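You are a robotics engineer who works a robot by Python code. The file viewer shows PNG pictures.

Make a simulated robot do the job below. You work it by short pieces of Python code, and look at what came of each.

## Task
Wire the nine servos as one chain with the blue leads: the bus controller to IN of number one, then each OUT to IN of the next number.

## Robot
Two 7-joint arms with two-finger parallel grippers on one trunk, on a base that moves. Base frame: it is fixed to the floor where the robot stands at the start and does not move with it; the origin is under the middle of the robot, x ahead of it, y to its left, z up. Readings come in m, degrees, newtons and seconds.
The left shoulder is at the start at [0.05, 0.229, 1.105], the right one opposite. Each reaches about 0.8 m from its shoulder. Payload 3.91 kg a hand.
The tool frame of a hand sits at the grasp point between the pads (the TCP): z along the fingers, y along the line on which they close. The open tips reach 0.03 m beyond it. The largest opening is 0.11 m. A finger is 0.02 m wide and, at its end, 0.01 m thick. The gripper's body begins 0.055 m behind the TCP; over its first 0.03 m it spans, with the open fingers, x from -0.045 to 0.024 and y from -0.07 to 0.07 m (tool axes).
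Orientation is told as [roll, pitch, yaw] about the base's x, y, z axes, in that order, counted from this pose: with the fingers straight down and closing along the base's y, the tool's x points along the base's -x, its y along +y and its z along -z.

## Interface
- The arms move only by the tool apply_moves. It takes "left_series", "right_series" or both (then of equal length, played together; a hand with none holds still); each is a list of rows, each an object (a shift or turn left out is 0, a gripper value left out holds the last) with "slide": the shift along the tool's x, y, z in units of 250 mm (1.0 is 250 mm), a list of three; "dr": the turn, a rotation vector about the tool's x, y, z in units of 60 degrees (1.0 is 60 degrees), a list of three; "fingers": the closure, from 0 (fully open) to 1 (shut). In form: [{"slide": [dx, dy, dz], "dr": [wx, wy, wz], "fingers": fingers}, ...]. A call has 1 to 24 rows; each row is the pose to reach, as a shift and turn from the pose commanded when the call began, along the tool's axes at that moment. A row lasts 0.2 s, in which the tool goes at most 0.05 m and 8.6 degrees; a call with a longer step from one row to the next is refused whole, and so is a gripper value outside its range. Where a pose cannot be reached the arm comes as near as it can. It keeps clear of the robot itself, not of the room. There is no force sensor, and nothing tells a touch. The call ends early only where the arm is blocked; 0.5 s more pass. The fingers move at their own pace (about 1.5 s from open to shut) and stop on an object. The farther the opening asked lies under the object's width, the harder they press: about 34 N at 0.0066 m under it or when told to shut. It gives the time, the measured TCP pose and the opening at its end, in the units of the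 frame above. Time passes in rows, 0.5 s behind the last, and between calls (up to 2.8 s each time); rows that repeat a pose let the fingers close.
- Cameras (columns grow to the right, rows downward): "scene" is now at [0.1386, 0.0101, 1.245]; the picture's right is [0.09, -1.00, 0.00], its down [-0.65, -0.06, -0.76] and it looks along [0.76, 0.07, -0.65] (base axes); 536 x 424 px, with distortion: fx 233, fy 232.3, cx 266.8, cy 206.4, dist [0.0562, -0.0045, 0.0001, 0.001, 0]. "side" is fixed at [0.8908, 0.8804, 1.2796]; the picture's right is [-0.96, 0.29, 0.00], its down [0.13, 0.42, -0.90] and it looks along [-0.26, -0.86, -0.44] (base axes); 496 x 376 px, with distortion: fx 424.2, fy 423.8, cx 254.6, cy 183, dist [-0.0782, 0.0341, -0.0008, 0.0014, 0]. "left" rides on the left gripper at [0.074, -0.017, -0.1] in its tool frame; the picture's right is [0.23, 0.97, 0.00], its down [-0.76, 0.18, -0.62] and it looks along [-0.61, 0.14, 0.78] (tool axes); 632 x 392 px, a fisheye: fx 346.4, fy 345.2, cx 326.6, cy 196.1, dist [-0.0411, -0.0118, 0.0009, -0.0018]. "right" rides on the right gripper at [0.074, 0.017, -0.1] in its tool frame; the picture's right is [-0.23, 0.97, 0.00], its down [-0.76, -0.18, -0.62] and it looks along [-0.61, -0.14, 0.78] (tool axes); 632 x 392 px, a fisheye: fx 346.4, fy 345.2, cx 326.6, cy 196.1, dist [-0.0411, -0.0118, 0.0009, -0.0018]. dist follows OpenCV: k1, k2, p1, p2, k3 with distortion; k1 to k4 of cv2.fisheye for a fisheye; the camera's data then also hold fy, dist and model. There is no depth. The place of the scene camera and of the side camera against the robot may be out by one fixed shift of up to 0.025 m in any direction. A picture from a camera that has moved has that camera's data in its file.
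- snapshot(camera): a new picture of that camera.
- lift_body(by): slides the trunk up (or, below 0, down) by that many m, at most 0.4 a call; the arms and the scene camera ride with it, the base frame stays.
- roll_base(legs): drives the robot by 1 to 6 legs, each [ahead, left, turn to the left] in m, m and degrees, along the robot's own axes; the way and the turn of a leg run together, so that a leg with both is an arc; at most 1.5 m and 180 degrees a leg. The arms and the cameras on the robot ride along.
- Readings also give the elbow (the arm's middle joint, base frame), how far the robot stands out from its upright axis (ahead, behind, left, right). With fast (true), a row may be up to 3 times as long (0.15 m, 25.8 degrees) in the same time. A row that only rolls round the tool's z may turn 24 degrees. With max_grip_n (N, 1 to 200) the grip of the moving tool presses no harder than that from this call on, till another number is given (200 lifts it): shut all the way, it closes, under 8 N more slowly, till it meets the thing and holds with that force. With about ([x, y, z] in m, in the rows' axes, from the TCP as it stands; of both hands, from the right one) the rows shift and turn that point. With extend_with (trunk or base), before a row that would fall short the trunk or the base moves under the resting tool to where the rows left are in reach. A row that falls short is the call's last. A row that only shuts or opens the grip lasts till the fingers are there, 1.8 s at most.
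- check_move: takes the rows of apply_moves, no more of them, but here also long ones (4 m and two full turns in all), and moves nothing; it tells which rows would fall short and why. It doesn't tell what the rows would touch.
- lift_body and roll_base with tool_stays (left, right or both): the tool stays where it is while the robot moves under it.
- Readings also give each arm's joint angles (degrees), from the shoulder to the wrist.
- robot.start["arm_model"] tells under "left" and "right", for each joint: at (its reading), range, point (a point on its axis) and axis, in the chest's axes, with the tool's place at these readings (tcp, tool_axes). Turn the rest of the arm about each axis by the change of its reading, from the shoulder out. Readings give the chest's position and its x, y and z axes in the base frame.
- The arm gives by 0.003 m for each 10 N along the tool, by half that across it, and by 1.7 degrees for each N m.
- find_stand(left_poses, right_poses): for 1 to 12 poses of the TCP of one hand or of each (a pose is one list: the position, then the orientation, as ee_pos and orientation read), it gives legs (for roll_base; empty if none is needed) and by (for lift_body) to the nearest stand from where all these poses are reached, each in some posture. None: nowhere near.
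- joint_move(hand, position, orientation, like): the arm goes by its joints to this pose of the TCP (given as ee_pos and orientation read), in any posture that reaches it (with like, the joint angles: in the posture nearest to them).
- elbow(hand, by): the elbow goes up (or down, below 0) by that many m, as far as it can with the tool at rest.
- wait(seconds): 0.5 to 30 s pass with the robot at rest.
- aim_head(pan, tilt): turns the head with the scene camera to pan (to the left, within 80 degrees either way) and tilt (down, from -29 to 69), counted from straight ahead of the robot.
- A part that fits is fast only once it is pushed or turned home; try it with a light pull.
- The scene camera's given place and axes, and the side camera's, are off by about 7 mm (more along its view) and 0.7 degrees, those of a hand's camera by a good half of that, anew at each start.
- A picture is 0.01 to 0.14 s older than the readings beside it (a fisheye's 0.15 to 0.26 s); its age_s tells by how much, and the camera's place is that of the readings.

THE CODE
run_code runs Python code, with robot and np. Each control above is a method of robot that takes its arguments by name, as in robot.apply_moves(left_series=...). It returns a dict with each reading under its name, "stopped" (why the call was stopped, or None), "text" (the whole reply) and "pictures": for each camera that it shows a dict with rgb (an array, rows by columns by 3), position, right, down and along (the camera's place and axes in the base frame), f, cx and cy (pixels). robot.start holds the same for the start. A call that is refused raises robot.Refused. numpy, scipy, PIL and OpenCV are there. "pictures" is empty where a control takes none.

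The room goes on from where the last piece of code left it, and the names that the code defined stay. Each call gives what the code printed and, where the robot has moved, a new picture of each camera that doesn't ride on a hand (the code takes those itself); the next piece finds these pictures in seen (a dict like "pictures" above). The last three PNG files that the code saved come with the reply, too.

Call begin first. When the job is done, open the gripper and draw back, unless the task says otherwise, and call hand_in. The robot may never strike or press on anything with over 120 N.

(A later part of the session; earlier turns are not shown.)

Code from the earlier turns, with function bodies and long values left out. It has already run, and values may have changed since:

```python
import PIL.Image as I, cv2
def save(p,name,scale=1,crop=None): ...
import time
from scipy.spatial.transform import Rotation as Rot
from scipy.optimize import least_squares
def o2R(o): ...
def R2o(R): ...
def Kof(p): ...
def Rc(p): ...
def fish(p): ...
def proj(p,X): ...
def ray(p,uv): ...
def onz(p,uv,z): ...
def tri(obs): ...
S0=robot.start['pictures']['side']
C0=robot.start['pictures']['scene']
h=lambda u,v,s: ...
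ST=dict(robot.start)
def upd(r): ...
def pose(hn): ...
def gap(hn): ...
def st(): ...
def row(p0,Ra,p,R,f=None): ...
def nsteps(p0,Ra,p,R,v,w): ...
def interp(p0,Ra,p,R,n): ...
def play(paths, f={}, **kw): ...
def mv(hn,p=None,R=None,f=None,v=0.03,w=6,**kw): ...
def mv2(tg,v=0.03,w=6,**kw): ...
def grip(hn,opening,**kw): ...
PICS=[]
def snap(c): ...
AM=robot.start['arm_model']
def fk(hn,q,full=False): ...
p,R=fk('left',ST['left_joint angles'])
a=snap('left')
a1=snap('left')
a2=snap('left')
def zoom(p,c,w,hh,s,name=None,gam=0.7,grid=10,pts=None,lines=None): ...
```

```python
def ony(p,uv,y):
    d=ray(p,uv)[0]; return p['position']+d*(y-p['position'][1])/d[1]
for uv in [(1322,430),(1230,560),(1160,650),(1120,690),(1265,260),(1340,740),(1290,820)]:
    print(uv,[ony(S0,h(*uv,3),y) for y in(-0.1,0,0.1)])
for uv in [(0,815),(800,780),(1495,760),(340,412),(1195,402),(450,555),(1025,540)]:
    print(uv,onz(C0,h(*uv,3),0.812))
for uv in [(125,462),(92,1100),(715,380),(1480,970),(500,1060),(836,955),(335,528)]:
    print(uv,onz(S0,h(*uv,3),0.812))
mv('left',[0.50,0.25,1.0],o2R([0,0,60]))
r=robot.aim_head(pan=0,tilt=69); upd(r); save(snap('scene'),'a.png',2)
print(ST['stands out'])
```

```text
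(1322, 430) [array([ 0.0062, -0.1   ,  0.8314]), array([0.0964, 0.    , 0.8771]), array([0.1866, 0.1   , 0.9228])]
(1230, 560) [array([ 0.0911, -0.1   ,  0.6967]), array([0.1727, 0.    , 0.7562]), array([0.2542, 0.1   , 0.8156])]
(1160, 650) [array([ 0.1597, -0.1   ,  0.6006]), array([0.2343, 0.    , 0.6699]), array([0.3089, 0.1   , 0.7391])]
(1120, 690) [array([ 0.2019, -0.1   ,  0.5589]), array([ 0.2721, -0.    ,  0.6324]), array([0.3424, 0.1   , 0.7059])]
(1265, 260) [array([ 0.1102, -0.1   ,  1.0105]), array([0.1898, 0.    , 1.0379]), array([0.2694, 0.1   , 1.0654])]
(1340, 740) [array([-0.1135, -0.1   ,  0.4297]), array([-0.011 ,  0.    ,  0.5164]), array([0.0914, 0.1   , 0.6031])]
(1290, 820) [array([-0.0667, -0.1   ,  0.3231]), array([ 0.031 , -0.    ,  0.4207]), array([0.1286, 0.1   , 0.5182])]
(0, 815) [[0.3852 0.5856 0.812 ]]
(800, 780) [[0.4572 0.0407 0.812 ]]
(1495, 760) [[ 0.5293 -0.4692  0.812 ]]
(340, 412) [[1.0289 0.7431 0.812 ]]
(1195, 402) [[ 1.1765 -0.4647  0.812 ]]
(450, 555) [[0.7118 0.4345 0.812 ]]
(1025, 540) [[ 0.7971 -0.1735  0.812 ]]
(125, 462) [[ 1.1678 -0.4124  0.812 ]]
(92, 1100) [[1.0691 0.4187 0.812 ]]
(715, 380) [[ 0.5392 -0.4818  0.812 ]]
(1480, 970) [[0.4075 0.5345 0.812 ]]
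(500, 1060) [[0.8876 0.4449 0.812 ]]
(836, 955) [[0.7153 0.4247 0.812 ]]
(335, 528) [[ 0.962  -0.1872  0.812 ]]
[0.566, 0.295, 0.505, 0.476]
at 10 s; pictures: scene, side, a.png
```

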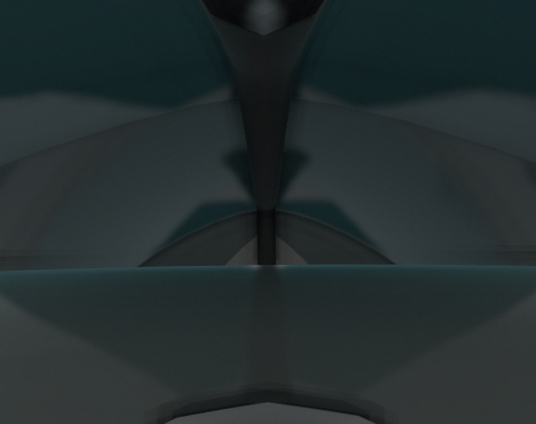

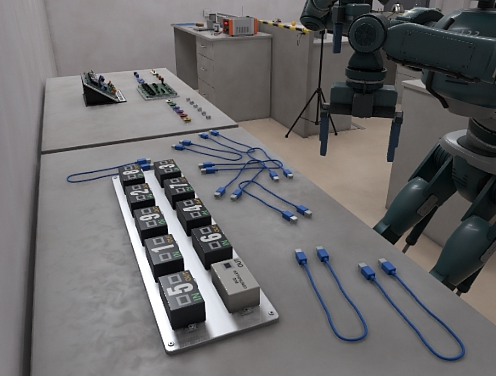

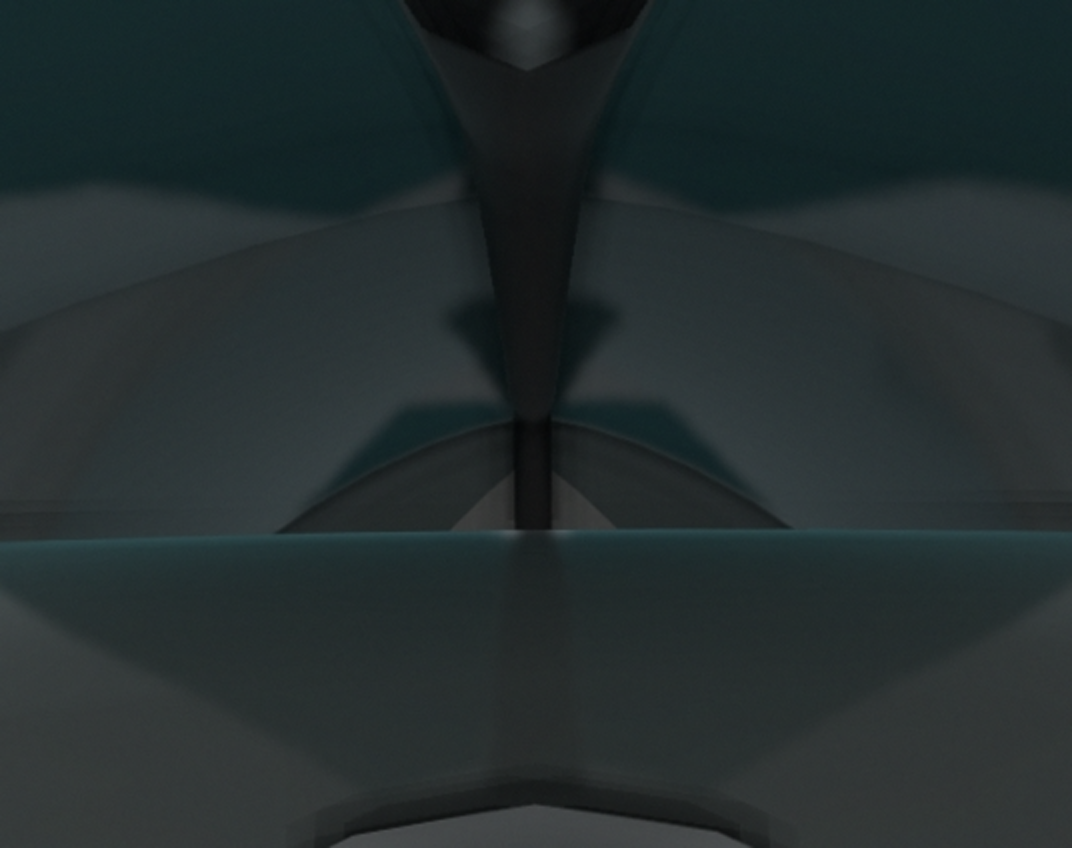

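```python
upd(robot.aim_head(pan=0,tilt=42))
upd(robot.roll_base(legs=[[0.17,0.13,7.8]])); st()
def Rz(a): return Rot.from_euler('z',a,degrees=True).as_matrix()
def Ry(a): return Rot.from_euler('y',a,degrees=True).as_matrix()
def Rx(a): return Rot.from_euler('x',a,degrees=True).as_matrix()
mv('left',[0.79,0.30,0.97],o2R([0,0,8])); b1=snap('left'); save(b1,'a.png',2)
mv('left',[0.80,0.30,0.92],o2R([0,0,8])); b2=snap('left'); save(b2,'b.png',2); st()
```

```text
left [0.6247, 0.4548, 1.0] [-0.1, -0.2, 67.8] gap 0.11 q [99.2, 47.0, -89.0, 91.0, -83.8, 97.6, -75.5] elb [0.3745, 0.6126, 1.1469]
right [0.502, 0.0481, 1.1142] [0.1, -0.1, 7.6] gap 0.1099 q [101.4, 38.3, -62.6, 118.4, -63.7, 114.6, -91.8] elb [0.5143, -0.2218, 1.1678]
t 13.3 base [0.1657, 0.1393, 7.8] chest [0.1617, 0.1425, 1.1121] out [0.566, 0.295, 0.505, 0.476] [-0.331, 0.172]
SHORT left 0.0045 0.8 time: 15.8
left_ee_pos: [0.7867, 0.303, 0.9701]
left_orientation: [-0.1, 0.1, 8.8]
left_finger_gap: 0.11
left_joint angles: [94.6, -10.4, -88.3, 8.3, -90.0, 94.7, -160.2]
left_elbow: [0.4905, 0.3413, 1.1392]
left hand out of reach, approached as far as the arm can: row 10 (row 10: the arm is stretch
SHORT left 0.0451 0.9 time: 16.7
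left_ee_pos: [0.787, 0.3041, 0.963]
left_orientation: [0.0, 0.0, 8.9]
left_finger_gap: 0.11
left_joint angles: [93.8, -10.6, -88.6, 8.0, -90.2, 93.8, -160.2]
left_elbow: [0.4899, 0.3406, 1.1313]
left hand out of reach, approached as far as the arm can: row 1 (row 1: the arm is stretched; 
left [0.787, 0.3041, 0.963] [0.0, 0.0, 8.9] gap 0.11 q [93.8, -10.6, -88.6, 8.0, -90.2, 93.8, -160.2] elb [0.4899, 0.3406, 1.1313]
right [0.5024, 0.0484, 1.1142] [0.1, -0.1, 7.6] gap 0.1099 q [101.3, 38.3, -62.7, 118.5, -63.8, 114.5, -91.8] elb [0.5138, -0.2208, 1.1706]
t 16.7 base [0.1661, 0.1397, 7.8] chest [0.1635, 0.1413, 1.1121] out [0.686, 0.295, 0.295, 0.476] [-0.332, 0.171]
at 17 s; pictures: scene, side, a.png, b.png
```

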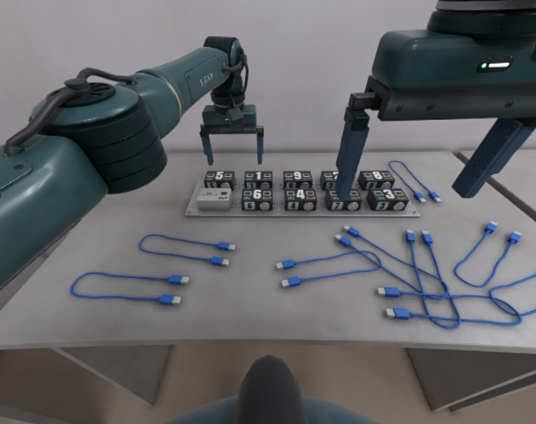

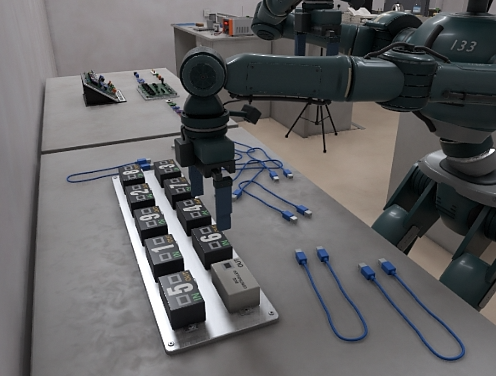

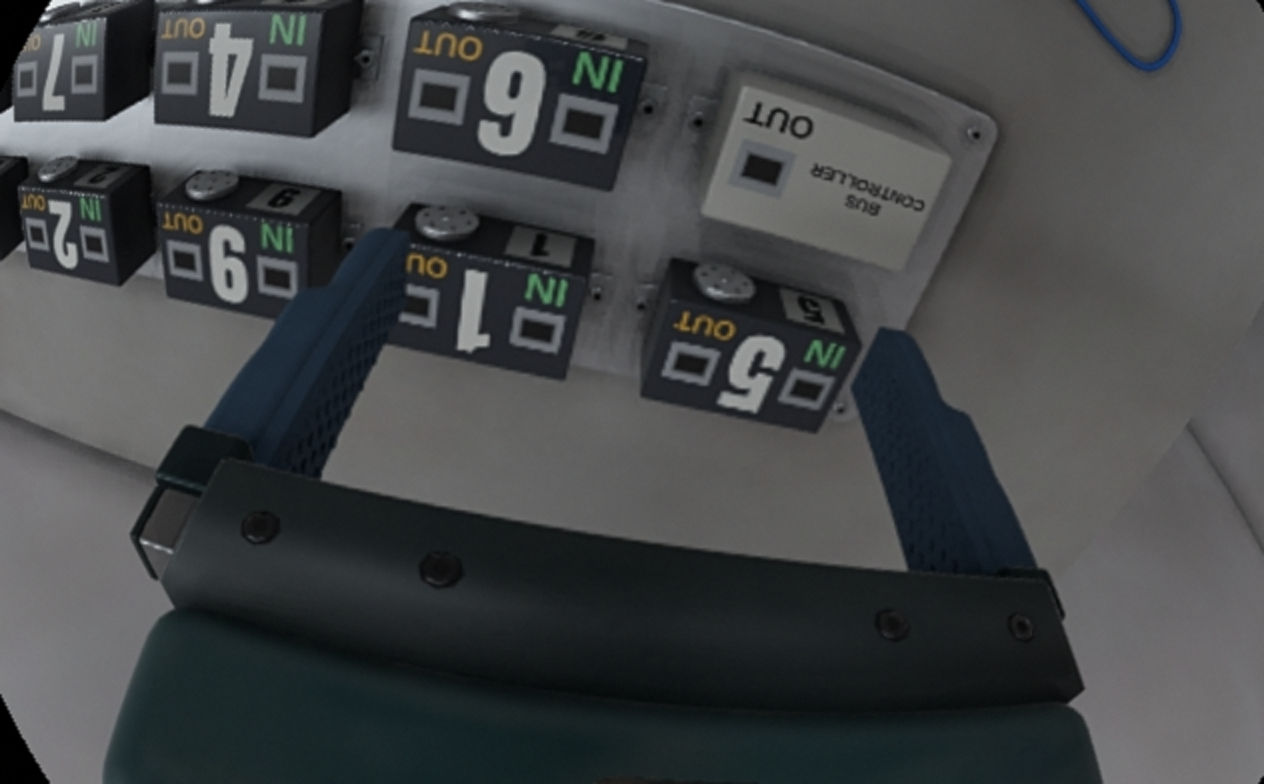

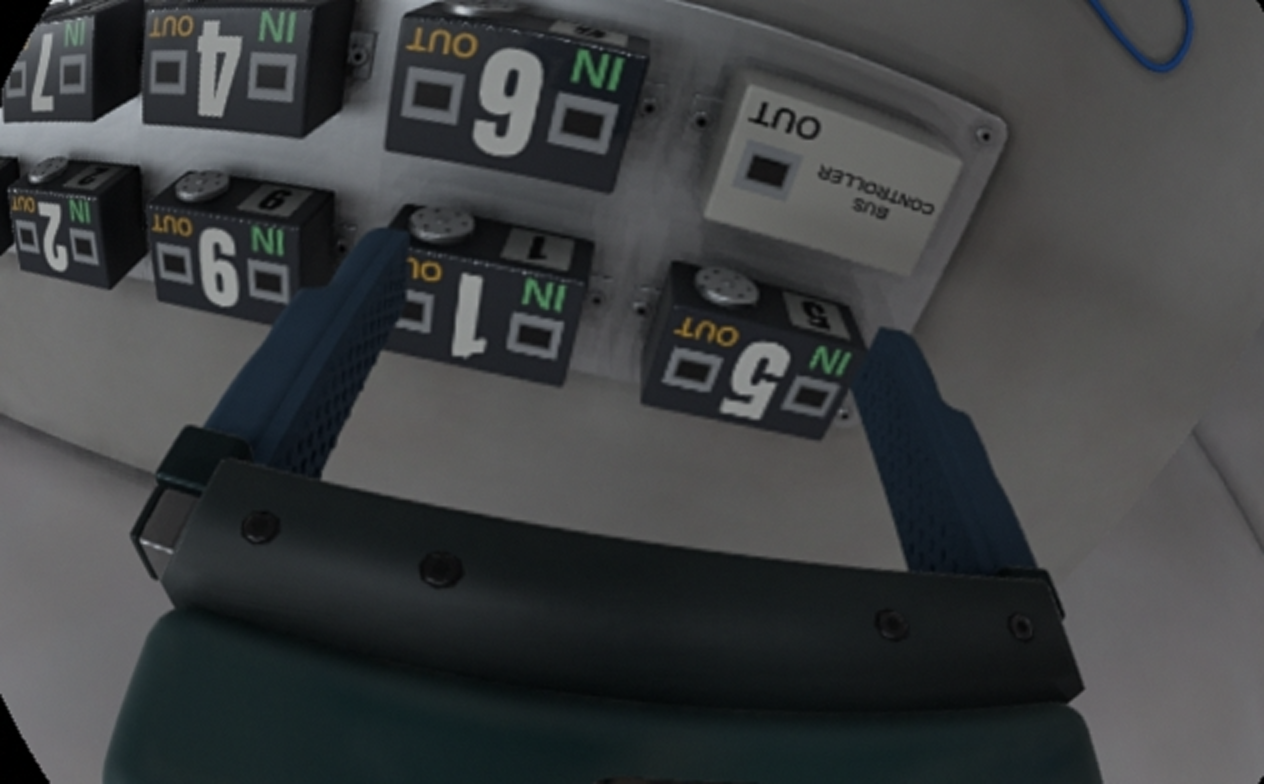

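```python
mv('left',[0.74,0.30,0.98],o2R([0,-25,8]))
upd(robot.roll_base(legs=[[0.05,0.0,0.2]])); st()
CALL=[]
for p,o in [([0.80,0.33,0.93],[0,-30,8]),([0.86,0.25,0.93],[0,-30,8]),([0.84,0.15,0.94],[0,-15,8]),([0.78,0.12,0.95],[0,0,20]),([0.78,0.2,0.95],[0,0,60]),([0.80,0.24,0.95],[0,10,100]),([0.78,0.26,0.95],[0,20,140]),([0.78,0.24,0.95],[0,30,185]),([0.80,0.2,0.98],[15,25,185]),([0.76,0.2,0.96],[-10,10,120])]:
    mv('left',p,o2R(o)); CALL.append(snap('left')); print(ST['left_joint angles'],ST['chest position'])
def sheet(ps,name,cols=3):
    ims=[p['rgb'] if isinstance(p,dict) else p for p in ps]
    while len(ims)%cols: ims.append(np.zeros_like(ims[0]))
    I.fromarray(np.vstack([np.hstack(ims[i:i+cols]) for i in range(0,len(ims),cols)])).save(name)
sheet(CALL,'a.png')
```

```text
left [0.7896, 0.3063, 0.9783] [0.2, -24.7, 7.8] gap 0.11 q [96.2, 21.7, -92.1, 81.2, -106.1, 78.8, -118.6] elb [0.5091, 0.5179, 1.1436]
right [0.5542, 0.0552, 1.1134] [0.1, 0.0, 8.0] gap 0.1099 q [101.2, 38.4, -62.7, 118.6, -63.9, 114.4, -91.8] elb [0.5634, -0.2136, 1.1716]
t 19.5 base [0.2104, 0.1496, 7.7] chest [0.2127, 0.1475, 1.1133] out [0.615, 0.295, 0.387, 0.476] [-0.333, 0.17]
[91.5, 25.7, -95.7, 84.3, -115.1, 70.7, -115.8] [0.2126, 0.1476, 1.1134]
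[90.2, 4.8, -94.3, 57.3, -112.4, 69.0, -122.0] [0.2125, 0.1476, 1.1134]
[91.0, -24.4, -88.5, 13.4, -100.0, 79.4, -141.3] [0.2125, 0.1475, 1.1133]
SHORT left 0.0038 0.4 time: 24.2
left_ee_pos: [0.7811, 0.1235, 0.9509]
left_orientation: [-0.4, -0.1, 20.0]
left_finger_gap: 0.11
left_joint angles: [92.0, -23.7, -84.2, 19.3, -94.0, 93.0, -124.9]
left_elbow: [0.5231, 0.2756, 1.1243]
right_ee_pos: [0.5541, 0.0551, 1.1137]
right_orientation: [0.1, 0.0, 8.0]
right_finger_g
[92.0, -23.7, -84.2, 19.3, -94.0, 93.0, -124.9] [0.2126, 0.1475, 1.1134]
[94.6, -4.8, -92.0, 44.3, -85.5, 91.7, -78.7] [0.2138, 0.1474, 1.1071]
[92.4, 4.2, -88.3, 47.1, -82.0, 86.0, -45.2] [0.2137, 0.1475, 1.1071]
[92.4, 19.9, -89.8, 75.1, -90.6, 71.8, 7.7] [0.2137, 0.1477, 1.1071]
[95.6, 14.8, -96.7, 84.5, -112.7, 74.1, 71.4] [0.2127, 0.1479, 1.1081]
[93.2, 12.9, -88.0, 75.1, -101.5, 67.6, 58.1] [0.2127, 0.1481, 1.1081]
[95.7, 8.0, -92.0, 72.1, -93.5, 80.4, -2.2] [0.2128, 0.148, 1.1081]
at 35 s; pictures: scene, side, a.png
```

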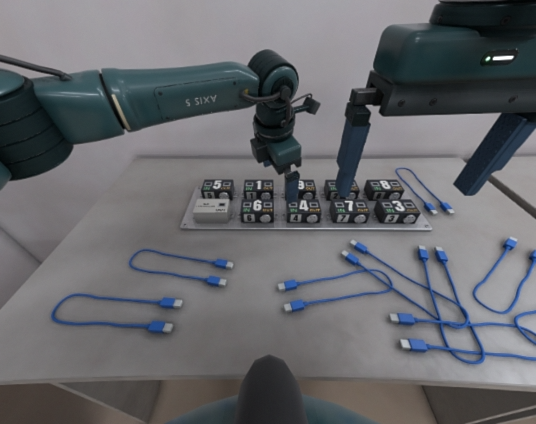

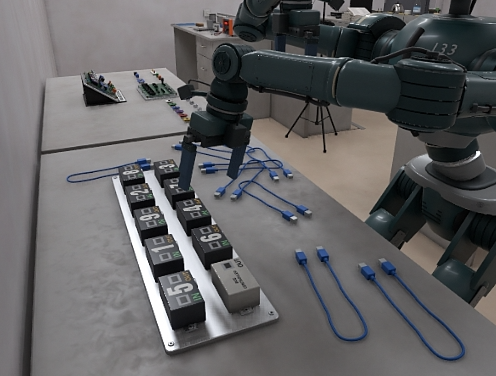

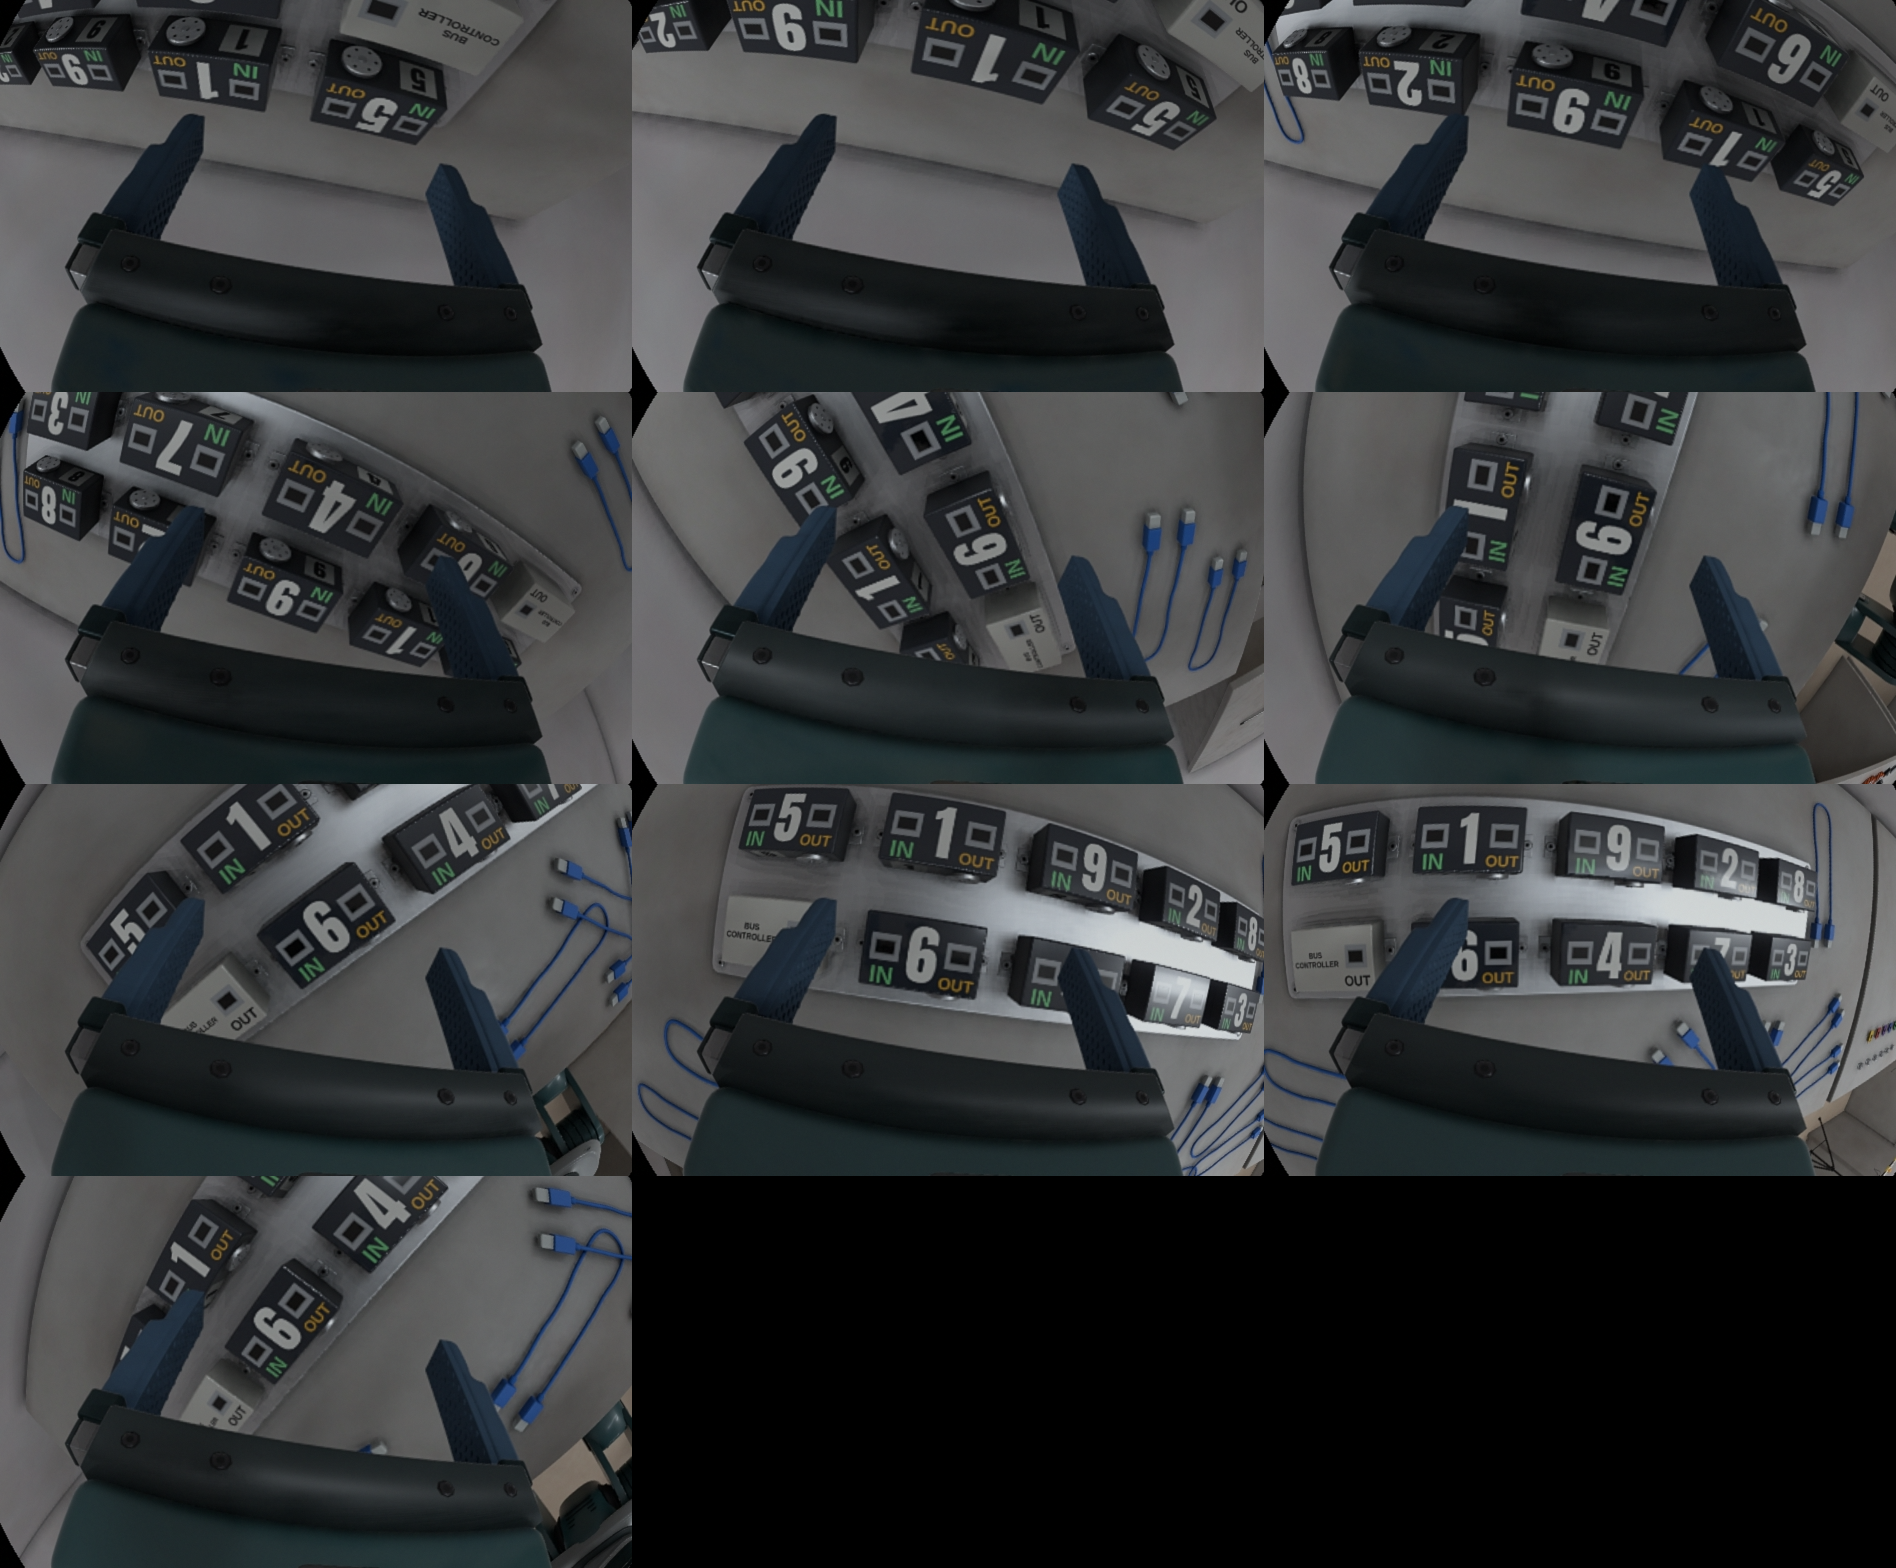

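```python
mv('left',[0.62,0.45,1.02],o2R([0,0,80]))
mv('right',[0.70,0.0,1.0],o2R([0,-20,8]))
CALR=[]
for p,o in [([0.80,0.13,0.93],[0,-30,8]),([0.78,-0.05,0.93],[0,-30,8]),([0.86,-0.06,0.93],[0,-30,8]),([0.86,0.06,0.94],[0,-15,8]),([0.80,0.06,0.95],[0,0,-5]),([0.80,0.0,0.95],[0,0,-45]),([0.81,0.0,0.95],[0,10,-85]),([0.81,-0.02,0.95],[0,20,-125]),([0.82,-0.02,0.95],[0,30,-170]),([0.82,0.08,0.97],[-15,25,-170]),([0.79,0.08,0.96],[10,10,-105])]:
    mv('right',p,o2R(o)); CALR.append(snap('right')); print(ST['right_joint angles'],ST['chest position'])
sheet(CALR,'a.png')
BY=8.0; BO=np.array([0.83,0.13,0.852])
def rect(p,c,R,w,hh,res=0.0004):
    # top view: image right = -R[:,1], image up = R[:,0]
    nx=int(round(w/res)); ny=int(round(hh/res))
    u=(np.arange(nx)-(nx-1)/2)*res; v=(np.arange(ny)-(ny-1)/2)*res
    U,V=np.meshgrid(u,v); X=np.array(c)-U[...,None]*R[:,1]-V[...,None]*R[:,0]
    m=proj(p,X.reshape(-1,3)).reshape(ny,nx,2).astype(np.float32)
    return cv2.remap(p['rgb'],m[...,0],m[...,1],cv2.INTER_CUBIC)
sheet([rect(p,BO,Rz(BY),0.62,0.2) for p in (CALL[8],CALL[7],CALR[8],CALR[4])],'b.png',1)
```

```text
SHORT left 0.0031 0.4 time: 38.0
left_ee_pos: [0.6186, 0.4487, 1.0224]
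left_orientation: [-0.4, 0.2, 80.0]
left_finger_gap: 0.11
left_joint angles: [102.6, 52.9, -87.1, 104.3, -79.3, 100.3, -55.4]
left_elbow: [0.3918, 0.6426, 1.1549]
right_ee_pos: [0.5541, 0.0551, 1.1137]
right_orientation: [0.1, 0.0, 8.0]
right_finger_g
[89.6, 28.2, -92.0, 91.7, -118.0, 75.4, -112.3] [0.2132, 0.1489, 1.1068]
[89.0, 59.3, -90.8, 107.3, -114.5, 69.2, -127.3] [0.2134, 0.1492, 1.1068]
[88.2, 50.4, -89.5, 86.7, -110.1, 65.4, -139.4] [0.2133, 0.149, 1.1068]
[91.0, 27.2, -88.4, 66.9, -99.7, 80.4, -139.8] [0.2132, 0.1488, 1.1068]
[92.3, 27.7, -88.2, 69.5, -88.8, 93.5, -125.3] [0.2134, 0.1481, 1.1088]
[92.2, 36.0, -87.7, 73.5, -89.0, 93.7, -89.6] [0.2134, 0.1482, 1.1088]
[89.7, 38.3, -84.0, 71.0, -84.2, 89.8, -54.1] [0.2135, 0.1481, 1.1088]
[88.1, 49.7, -83.5, 85.0, -87.4, 75.0, -12.3] [0.2136, 0.1485, 1.1079]
[87.8, 50.5, -86.5, 96.7, -112.6, 71.1, 47.4] [0.2135, 0.1481, 1.1112]
[86.4, 39.8, -80.4, 88.3, -100.1, 68.9, 43.4] [0.2135, 0.148, 1.1112]
[92.4, 34.4, -87.2, 86.0, -95.5, 82.0, -14.6] [0.2136, 0.1483, 1.1084]
at 58 s; pictures: scene, side, a.png, b.png
```

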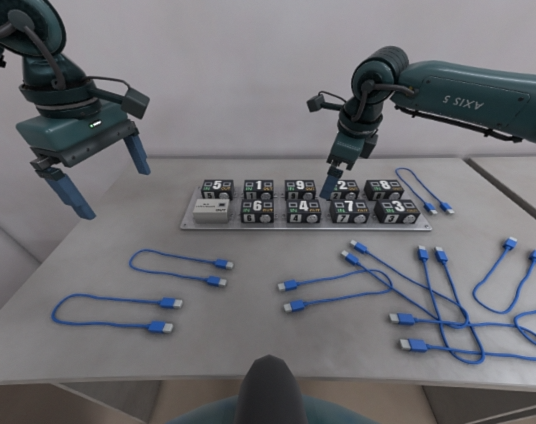

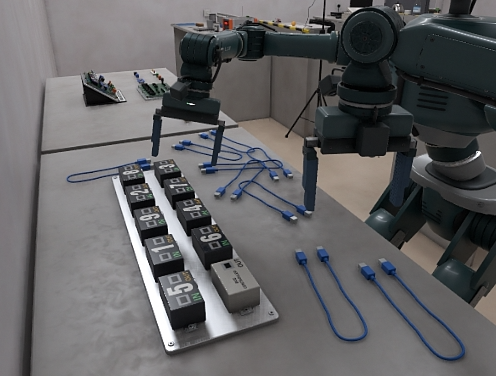

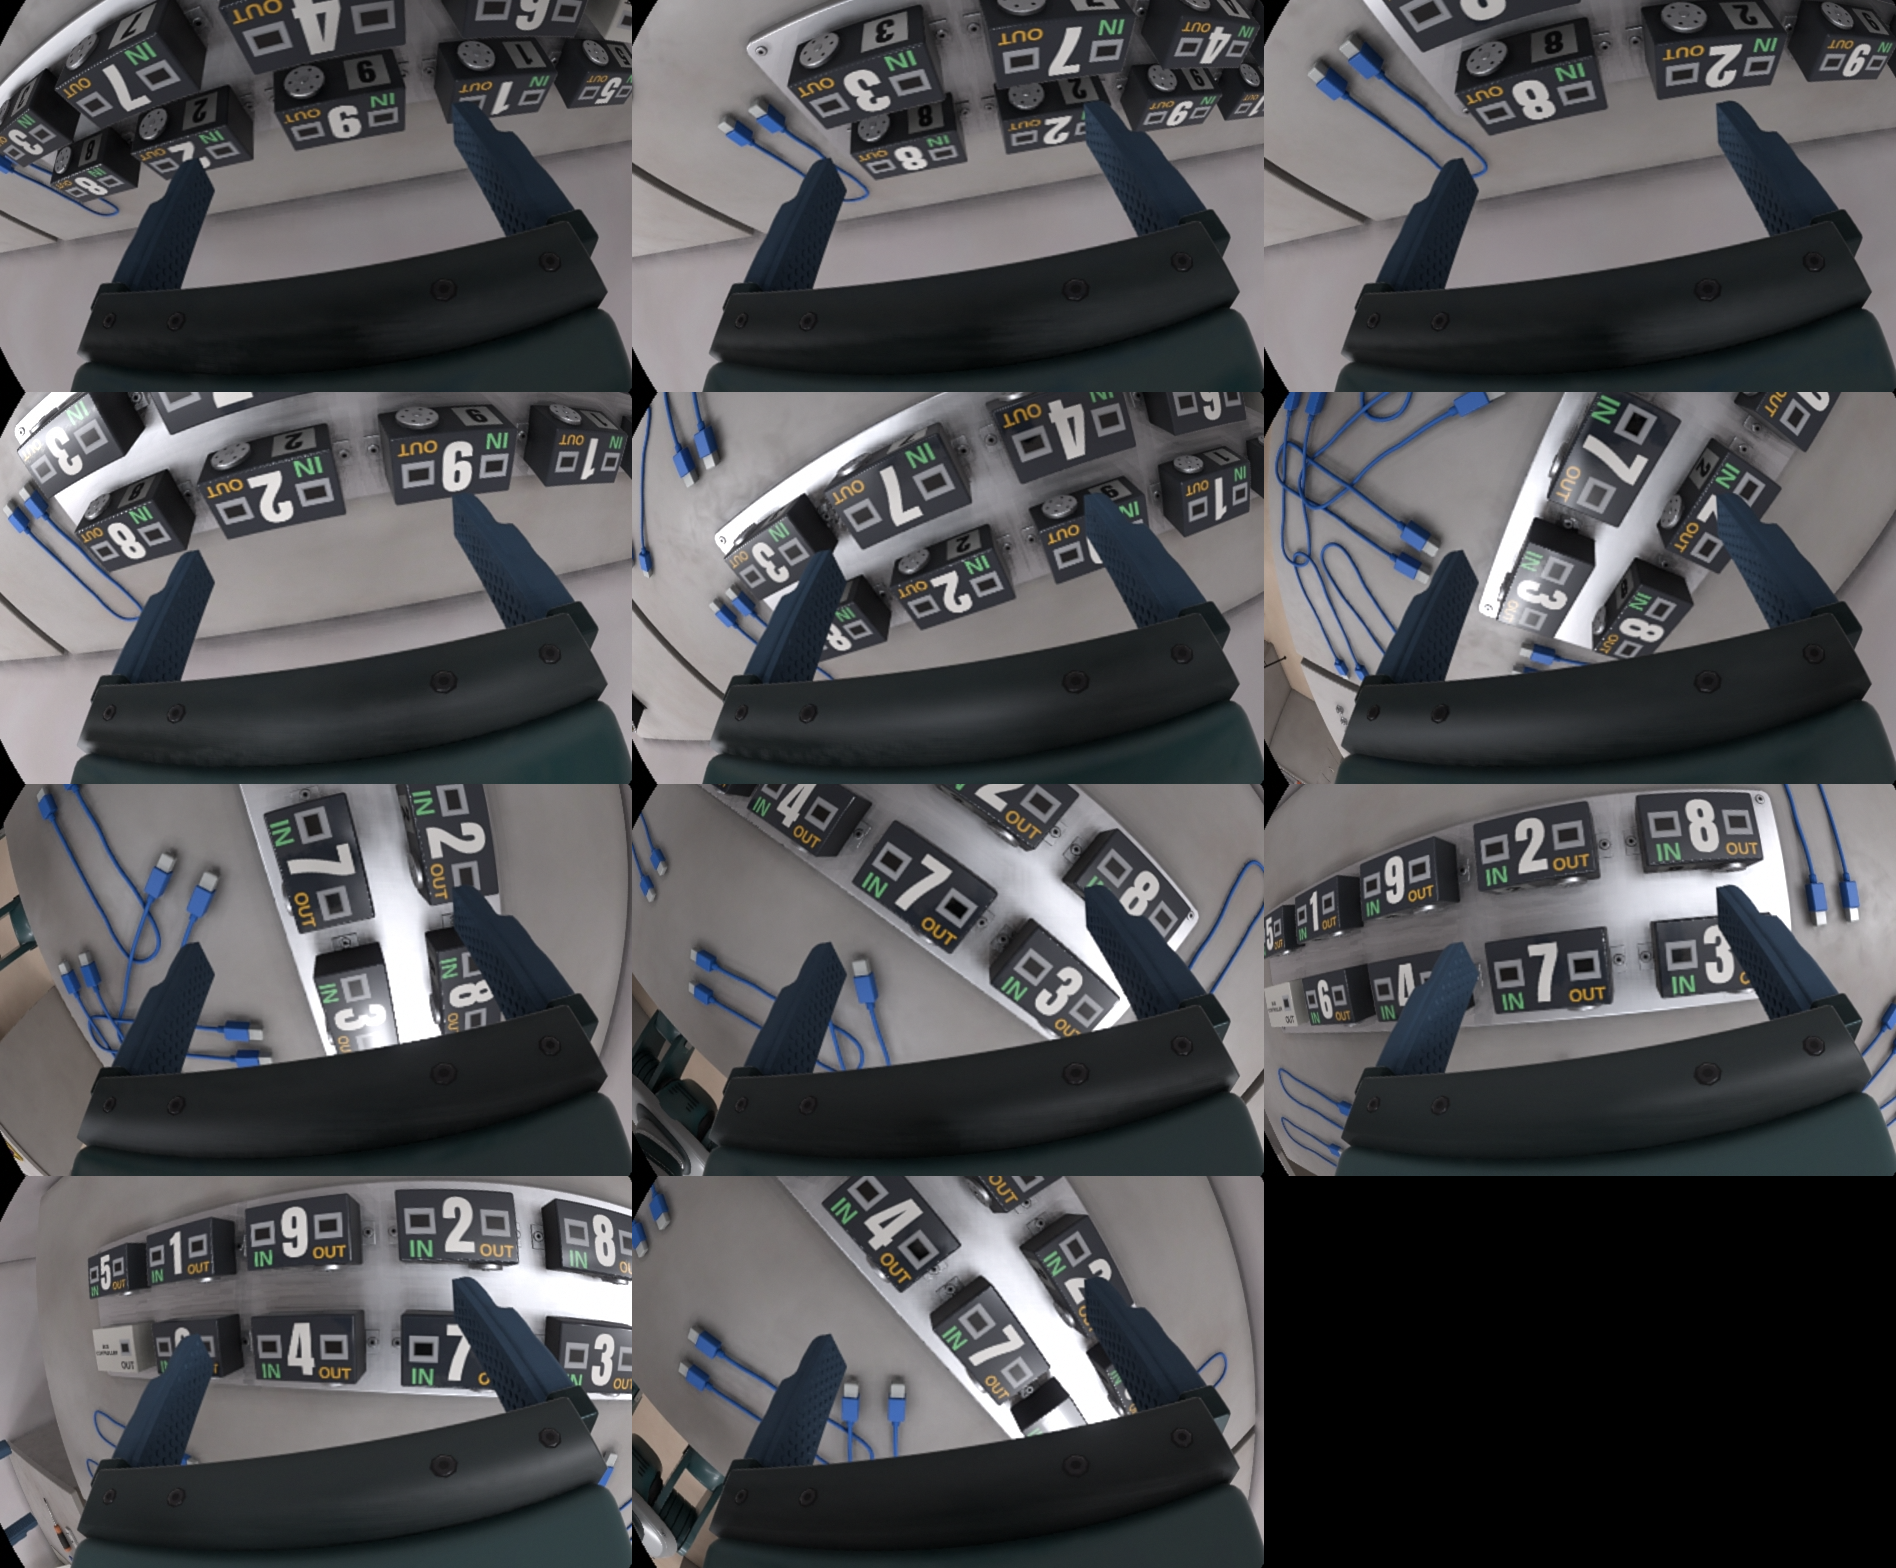

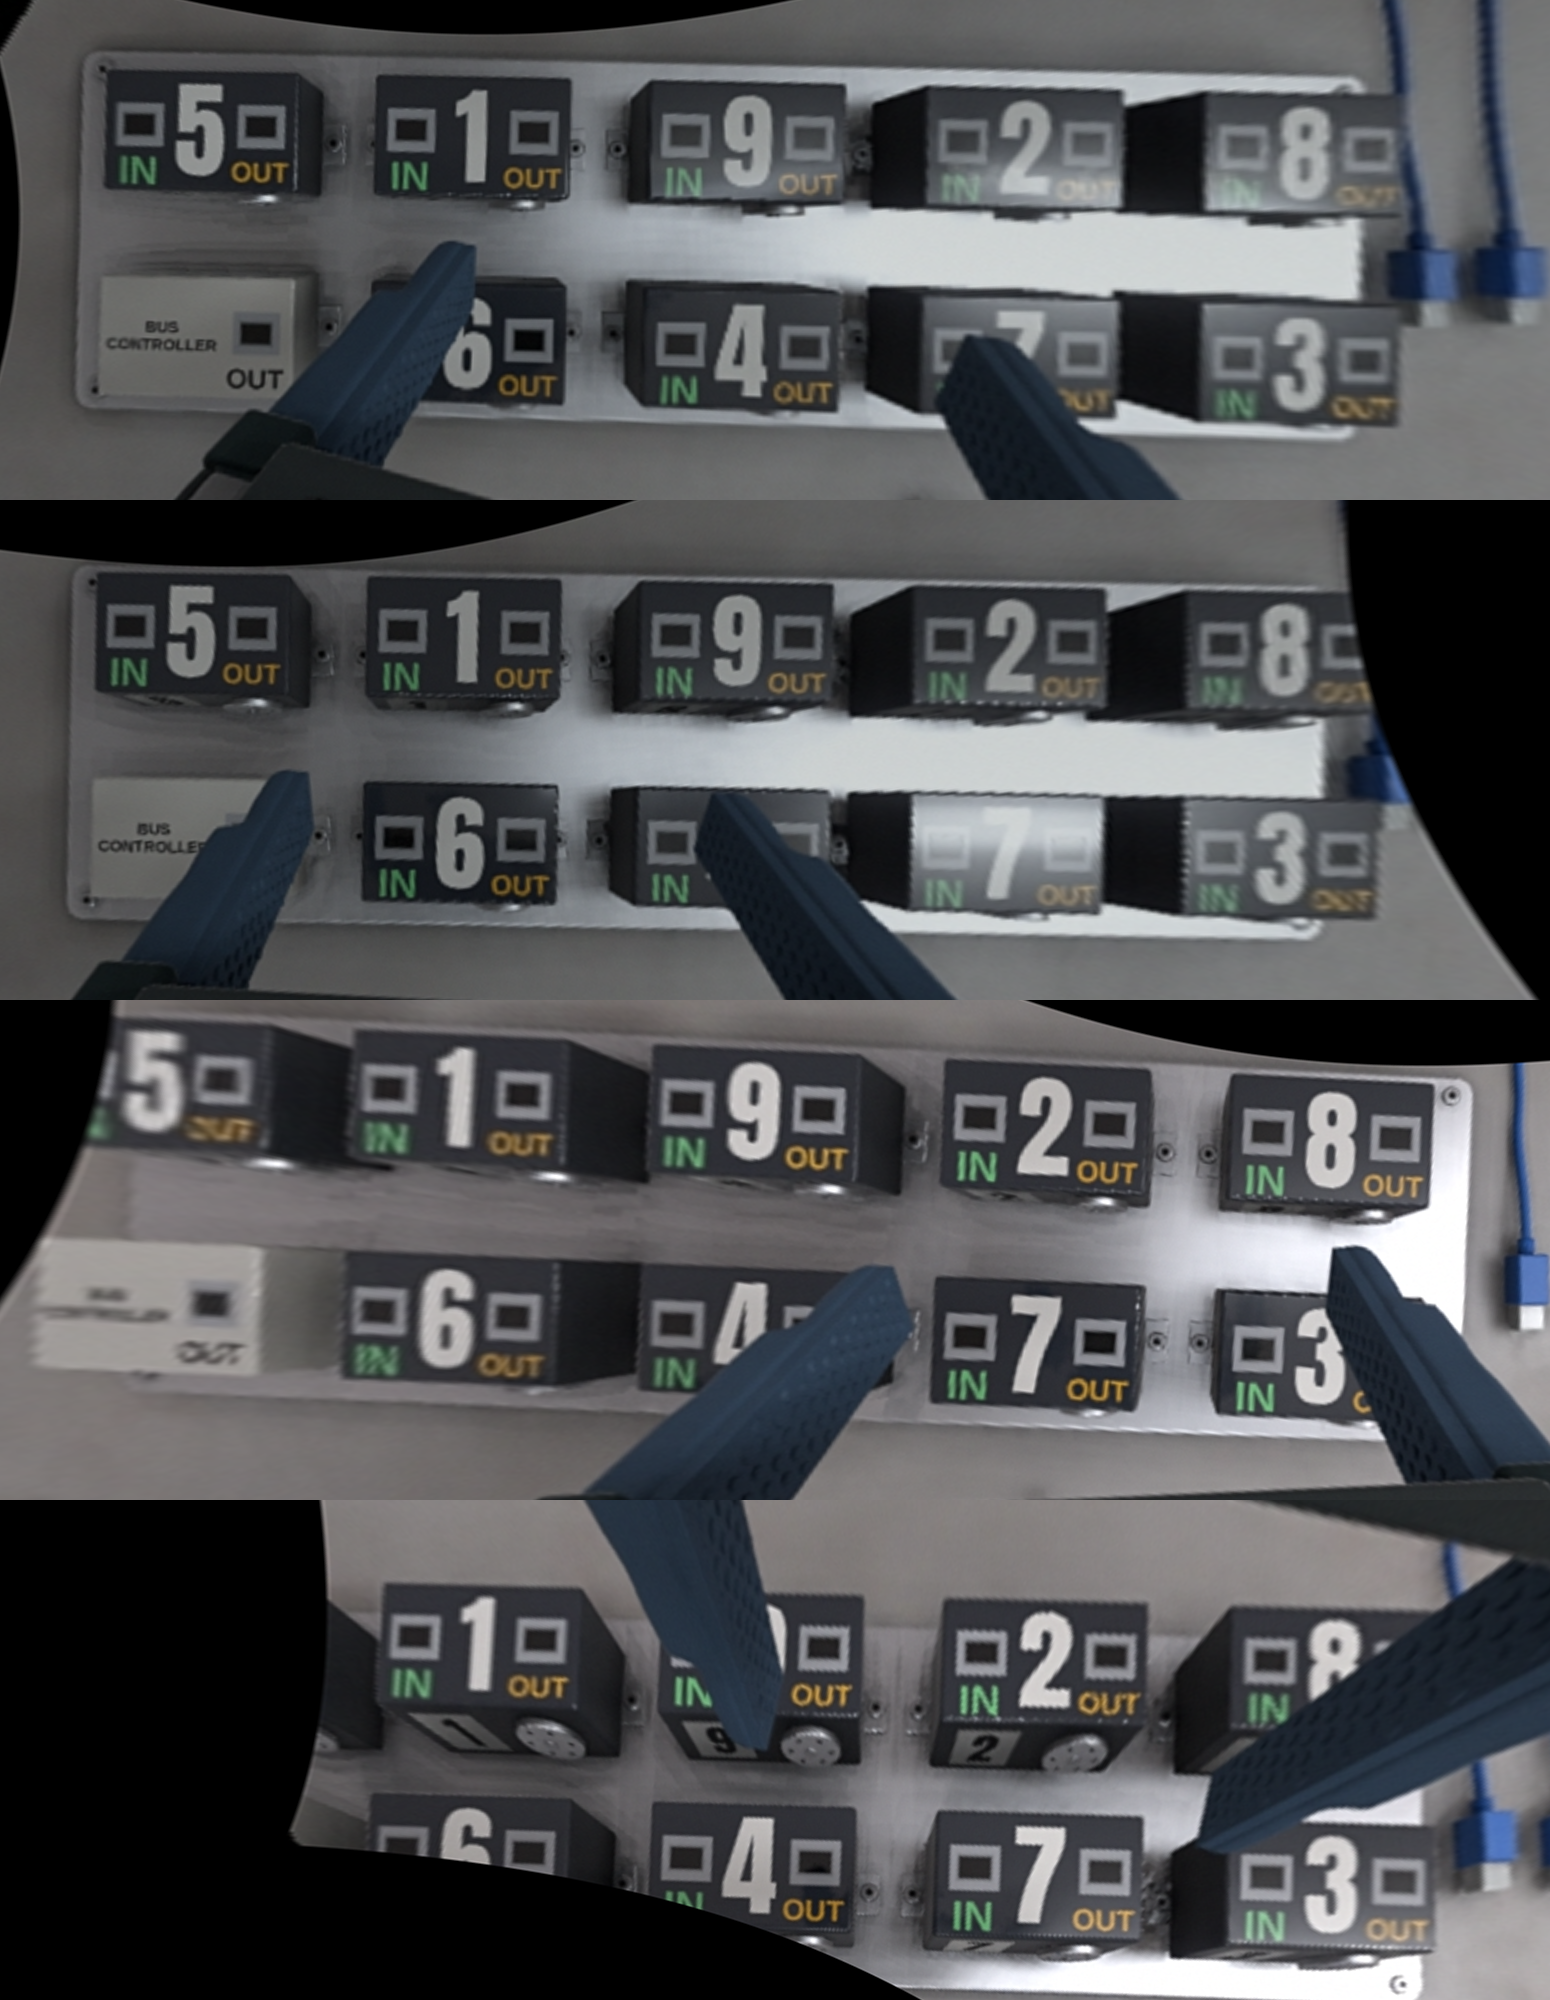

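```python
HE={'left':np.zeros(6),'right':np.zeros(6)}
def corr(p,he=None,d=None):
    he=HE[p['cam']] if he is None else he
    R=Rc(p); pos=p['position']+R@he[:3]; R=R@Rot.from_rotvec(he[3:6]).as_matrix()
    if d is not None:
        dR=Rot.from_rotvec(d[3:]).as_matrix(); pos=p['tp']+dR@(pos-p['tp'])+d[:3]; R=dR@R
    q=dict(p); q.update(position=pos,right=R[:,0],down=R[:,1],along=R[:,2]); return q
NAMES=[];LOC={}
for r_,rw in enumerate([['C','6','4','7','3'],['5','1','9','2','8']]):
    for i,n in enumerate(rw):
        for s,dy in(('i',1),('o',-1)):
            if n+s=='Ci': continue
            NAMES.append(n+s); LOC[n+s]=(r_-0.5,2-i,dy)
def sock(B,n):
    r_,i,dy=LOC[n]; return B[:3]+Rz(B[3])@np.array([r_*B[4],i*B[5]+dy*B[6],0])
B=np.array([0.835,0.138,0.852,7.0,0.084,0.112,0.025])
def tmpl(res,ow=0.019,oh=0.016,iw=0.012,ih=0.009,m=0.002,hole=0.0,ring=1.0,bg=0.2):
    nx=int(round((ow+2*m)/res))|1; ny=int(round((oh+2*m)/res))|1
    u=(np.arange(nx)-(nx-1)/2)*res; v=(np.arange(ny)-(ny-1)/2)*res; U,V=np.meshgrid(u,v)
    bx=lambda w,hh:np.clip((w/2-abs(U))/res+.5,0,1)*np.clip((hh/2-abs(V))/res+.5,0,1)
    t=bg+(ring-bg)*bx(ow,oh)+(hole-ring)*bx(iw,ih)
    return cv2.GaussianBlur(t.astype(np.float32),(0,0),0.0004/res)
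def findsock(q,X,yaw,rng,ctrl=False,res=0.0002):
    t=tmpl(res,bg=1.3) if ctrl else tmpl(res)
    k=int(rng/res); w=(t.shape[1]+2*k)*res; hh=(t.shape[0]+2*k)*res
    g=rect(q,X,Rz(yaw),w,hh,res).astype(np.float32).mean(2)
    m=cv2.matchTemplate(g,t,cv2.TM_CCOEFF_NORMED); iy,ix=np.unravel_index(m.argmax(),m.shape)
    if min(iy,ix)==0 or max(iy,ix)==2*k: return None,0
    sp=lambda a,b,c:0.5*(a-c)/(a-2*b+c)
    fx=ix+sp(*m[iy,ix-1:ix+2])-k; fy=iy+sp(*m[iy-1:iy+2,ix])-k
    return X-fx*res*Rz(yaw)[:,1]-fy*res*Rz(yaw)[:,0],m.max()
def detect(q,B,rng,thr=0.8):
    out=[]
    for n in NAMES:
        X=sock(B,n); uv=proj(q,X)[0]
        if not(15<uv[0]<617 and 12<uv[1]<330): continue
        d=X-q['position']
        if np.linalg.norm(d)>0.34: continue
        Y,s=findsock(q,X,B[3],rng,n=='Co')
        if s>thr: out.append((n,proj(q,Y)[0],s))
    return out
VIEWS=CALL+CALR
def ba(rng,dv=None,free=False):
    global B
    obs=[detect(corr(p,d=None if dv is None else dv[i]),B,rng) for i,p in enumerate(VIEWS)]
    def res(x,show=False):
        Bx=x[:7]; he={'left':x[7:13],'right':x[13:19]}; D=x[19:].reshape(-1,6); r=[]
        for i,p in enumerate(VIEWS):
            if not obs[i]: continue
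            q=corr(p,he[p['cam']],D[i]); e=(proj(q,[sock(Bx,n) for n,_,_ in obs[i]])-np.array([u for _,u,_ in obs[i]]))
            if show: print(i,len(e),np.round(np.sqrt((e**2).mean()),2),np.round(D[i,:3]*1000,2),np.round(np.degrees(D[i,3:]),2))
            r.append(e.ravel()/0.25)
        r.append((D/np.array([3e-4]*3+[np.radians(.1)]*3)).ravel())
        return np.concatenate(r)
    x0=np.r_[B,HE['left'],HE['right'],np.zeros(6*len(VIEWS)) if dv is None else dv.ravel()]
    s=least_squares(res,x0,loss='soft_l1',f_scale=2,x_scale='jac',max_nfev=30)
    B=s.x[:7]; HE['left']=s.x[7:13]; HE['right']=s.x[13:19]; res(s.x,True)
    print(B); [print(k,v[:3]*1000,np.degrees(v[3:])) for k,v in HE.items()]
    return s.x[19:].reshape(-1,6),obs
t0=time.time(); dv,obs=ba(0.016); dv,obs=ba(0.004,dv); print(time.time()-t0)
```

```text
0 4 0.22 [-0.17 -0.42  4.58] [-0.12 -0.05 -0.02]
1 7 0.07 [ 0.59  0.97 -0.24] [ 0.05 -0.07  0.18]
2 13 0.09 [-0.01 -0.01 -0.51] [ 0.07 -0.1   0.12]
3 15 0.12 [0.31 0.76 0.48] [0.06 0.08 0.12]
4 8 0.16 [-0.92 -0.26  0.16] [-0.06  0.1  -0.58]
5 5 0.17 [ 0.87 -0.01  0.36] [ 0.1  -0.1  -0.89]
6 8 0.23 [-0.36 -2.06 -0.35] [ 0.06  0.04 -2.19]
7 10 0.09 [-0.33  2.02 -0.02] [0.   0.03 0.02]
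8 11 0.08 [ 0.3   1.05 -0.  ] [ 0.35 -0.1   0.37]
9 6 0.18 [-0.05 -0.15 -0.56] [-0.29 -0.01  0.34]
10 14 0.11 [-0.85 -1.06  0.98] [-0.06  0.51 -0.33]
11 11 0.09 [ 1.46  0.67 -0.13] [ 0.26 -0.03 -0.43]
12 6 0.13 [-0.57 -0.02  0.24] [ 0.26  0.07 -0.1 ]
13 8 0.07 [ 0.72 -1.11 -0.21] [-0.02 -0.06 -0.33]
14 12 0.21 [ 4.5   0.38 -0.66] [ 0.14 -1.22  0.74]
15 6 0.1 [-1.19  0.38 -0.87] [0.   0.26 0.16]
16 4 0.17 [-0.29 -1.39 -0.08] [-0.16  0.09  0.31]
17 8 0.19 [-0.38  0.39  0.41] [-0.05  0.08  1.24]
18 9 0.1 [ 0.   -1.2   0.77] [-0.17 -0.04  1.53]
19 9 0.08 [ 0.1  -2.17 -0.47] [-0.35 -0.05 -0.07]
20 5 0.27 [0.17 1.97 0.08] [ 0.23 -0.04 -0.82]
[0.8366 0.1407 0.849  6.8836 0.0886 0.1168 0.0262]
left [  3.6561  -1.8544 -13.147 ] [-0.2958 -0.3278  0.0132]
right [-1.1318  1.1344  0.8965] [0.0877 0.6359 0.1933]
1 5 0.11 [ 0.6   0.62 -0.12] [ 0.02 -0.09  0.15]
2 12 0.1 [ 0.05 -0.18 -0.39] [ 0.04 -0.11  0.11]
3 13 0.12 [0.45 0.6  0.59] [0.05 0.05 0.14]
4 7 0.17 [-0.75 -0.38  0.21] [-0.07  0.08 -0.57]
5 6 0.17 [ 0.9  -0.13  0.48] [ 0.08 -0.11 -0.88]
6 8 0.21 [-0.42 -2.22 -0.1 ] [ 0.01  0.04 -2.16]
7 9 0.09 [-0.51  1.72 -0.01] [0.03 0.05 0.03]
8 8 0.11 [0.12 0.91 0.01] [ 0.35 -0.07  0.38]
9 6 0.18 [-0.04 -0.19 -0.51] [-0.29 -0.01  0.35]
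10 11 0.14 [-0.87 -1.27  0.89] [-0.07  0.44 -0.3 ]
11 11 0.09 [ 1.54  0.81 -0.11] [ 0.25 -0.04 -0.41]
12 5 0.14 [-0.57  0.13  0.26] [ 0.25  0.06 -0.05]
13 8 0.06 [ 0.68 -1.12 -0.18] [-0.03 -0.07 -0.3 ]
14 11 0.15 [ 4.7   0.38 -0.55] [ 0.12 -1.14  0.74]
15 5 0.1 [-1.03  0.36 -0.72] [0.   0.32 0.21]
16 1 0.24 [-0.45 -1.42  0.05] [-0.12  0.08  0.04]
17 8 0.19 [-0.33  0.48  0.4 ] [-0.04  0.07  1.28]
18 10 0.09 [ 0.04 -1.1   0.79] [-0.15 -0.05  1.58]
19 10 0.08 [ 0.12 -2.22 -0.52] [-0.34 -0.05 -0.03]
20 3 0.45 [ 0.11  1.54 -0.13] [ 0.15 -0.05 -0.41]
[0.8366 0.1405 0.8491 6.9118 0.0885 0.1166 0.0261]
left [  3.7195  -2.072  -12.9029] [-0.2966 -0.3061  0.011 ]
right [-1.193   1.1106  1.158 ] [0.094  0.6545 0.2095]
19.676799297332764
at 58 s; pictures: none, as the robot has not moved
```

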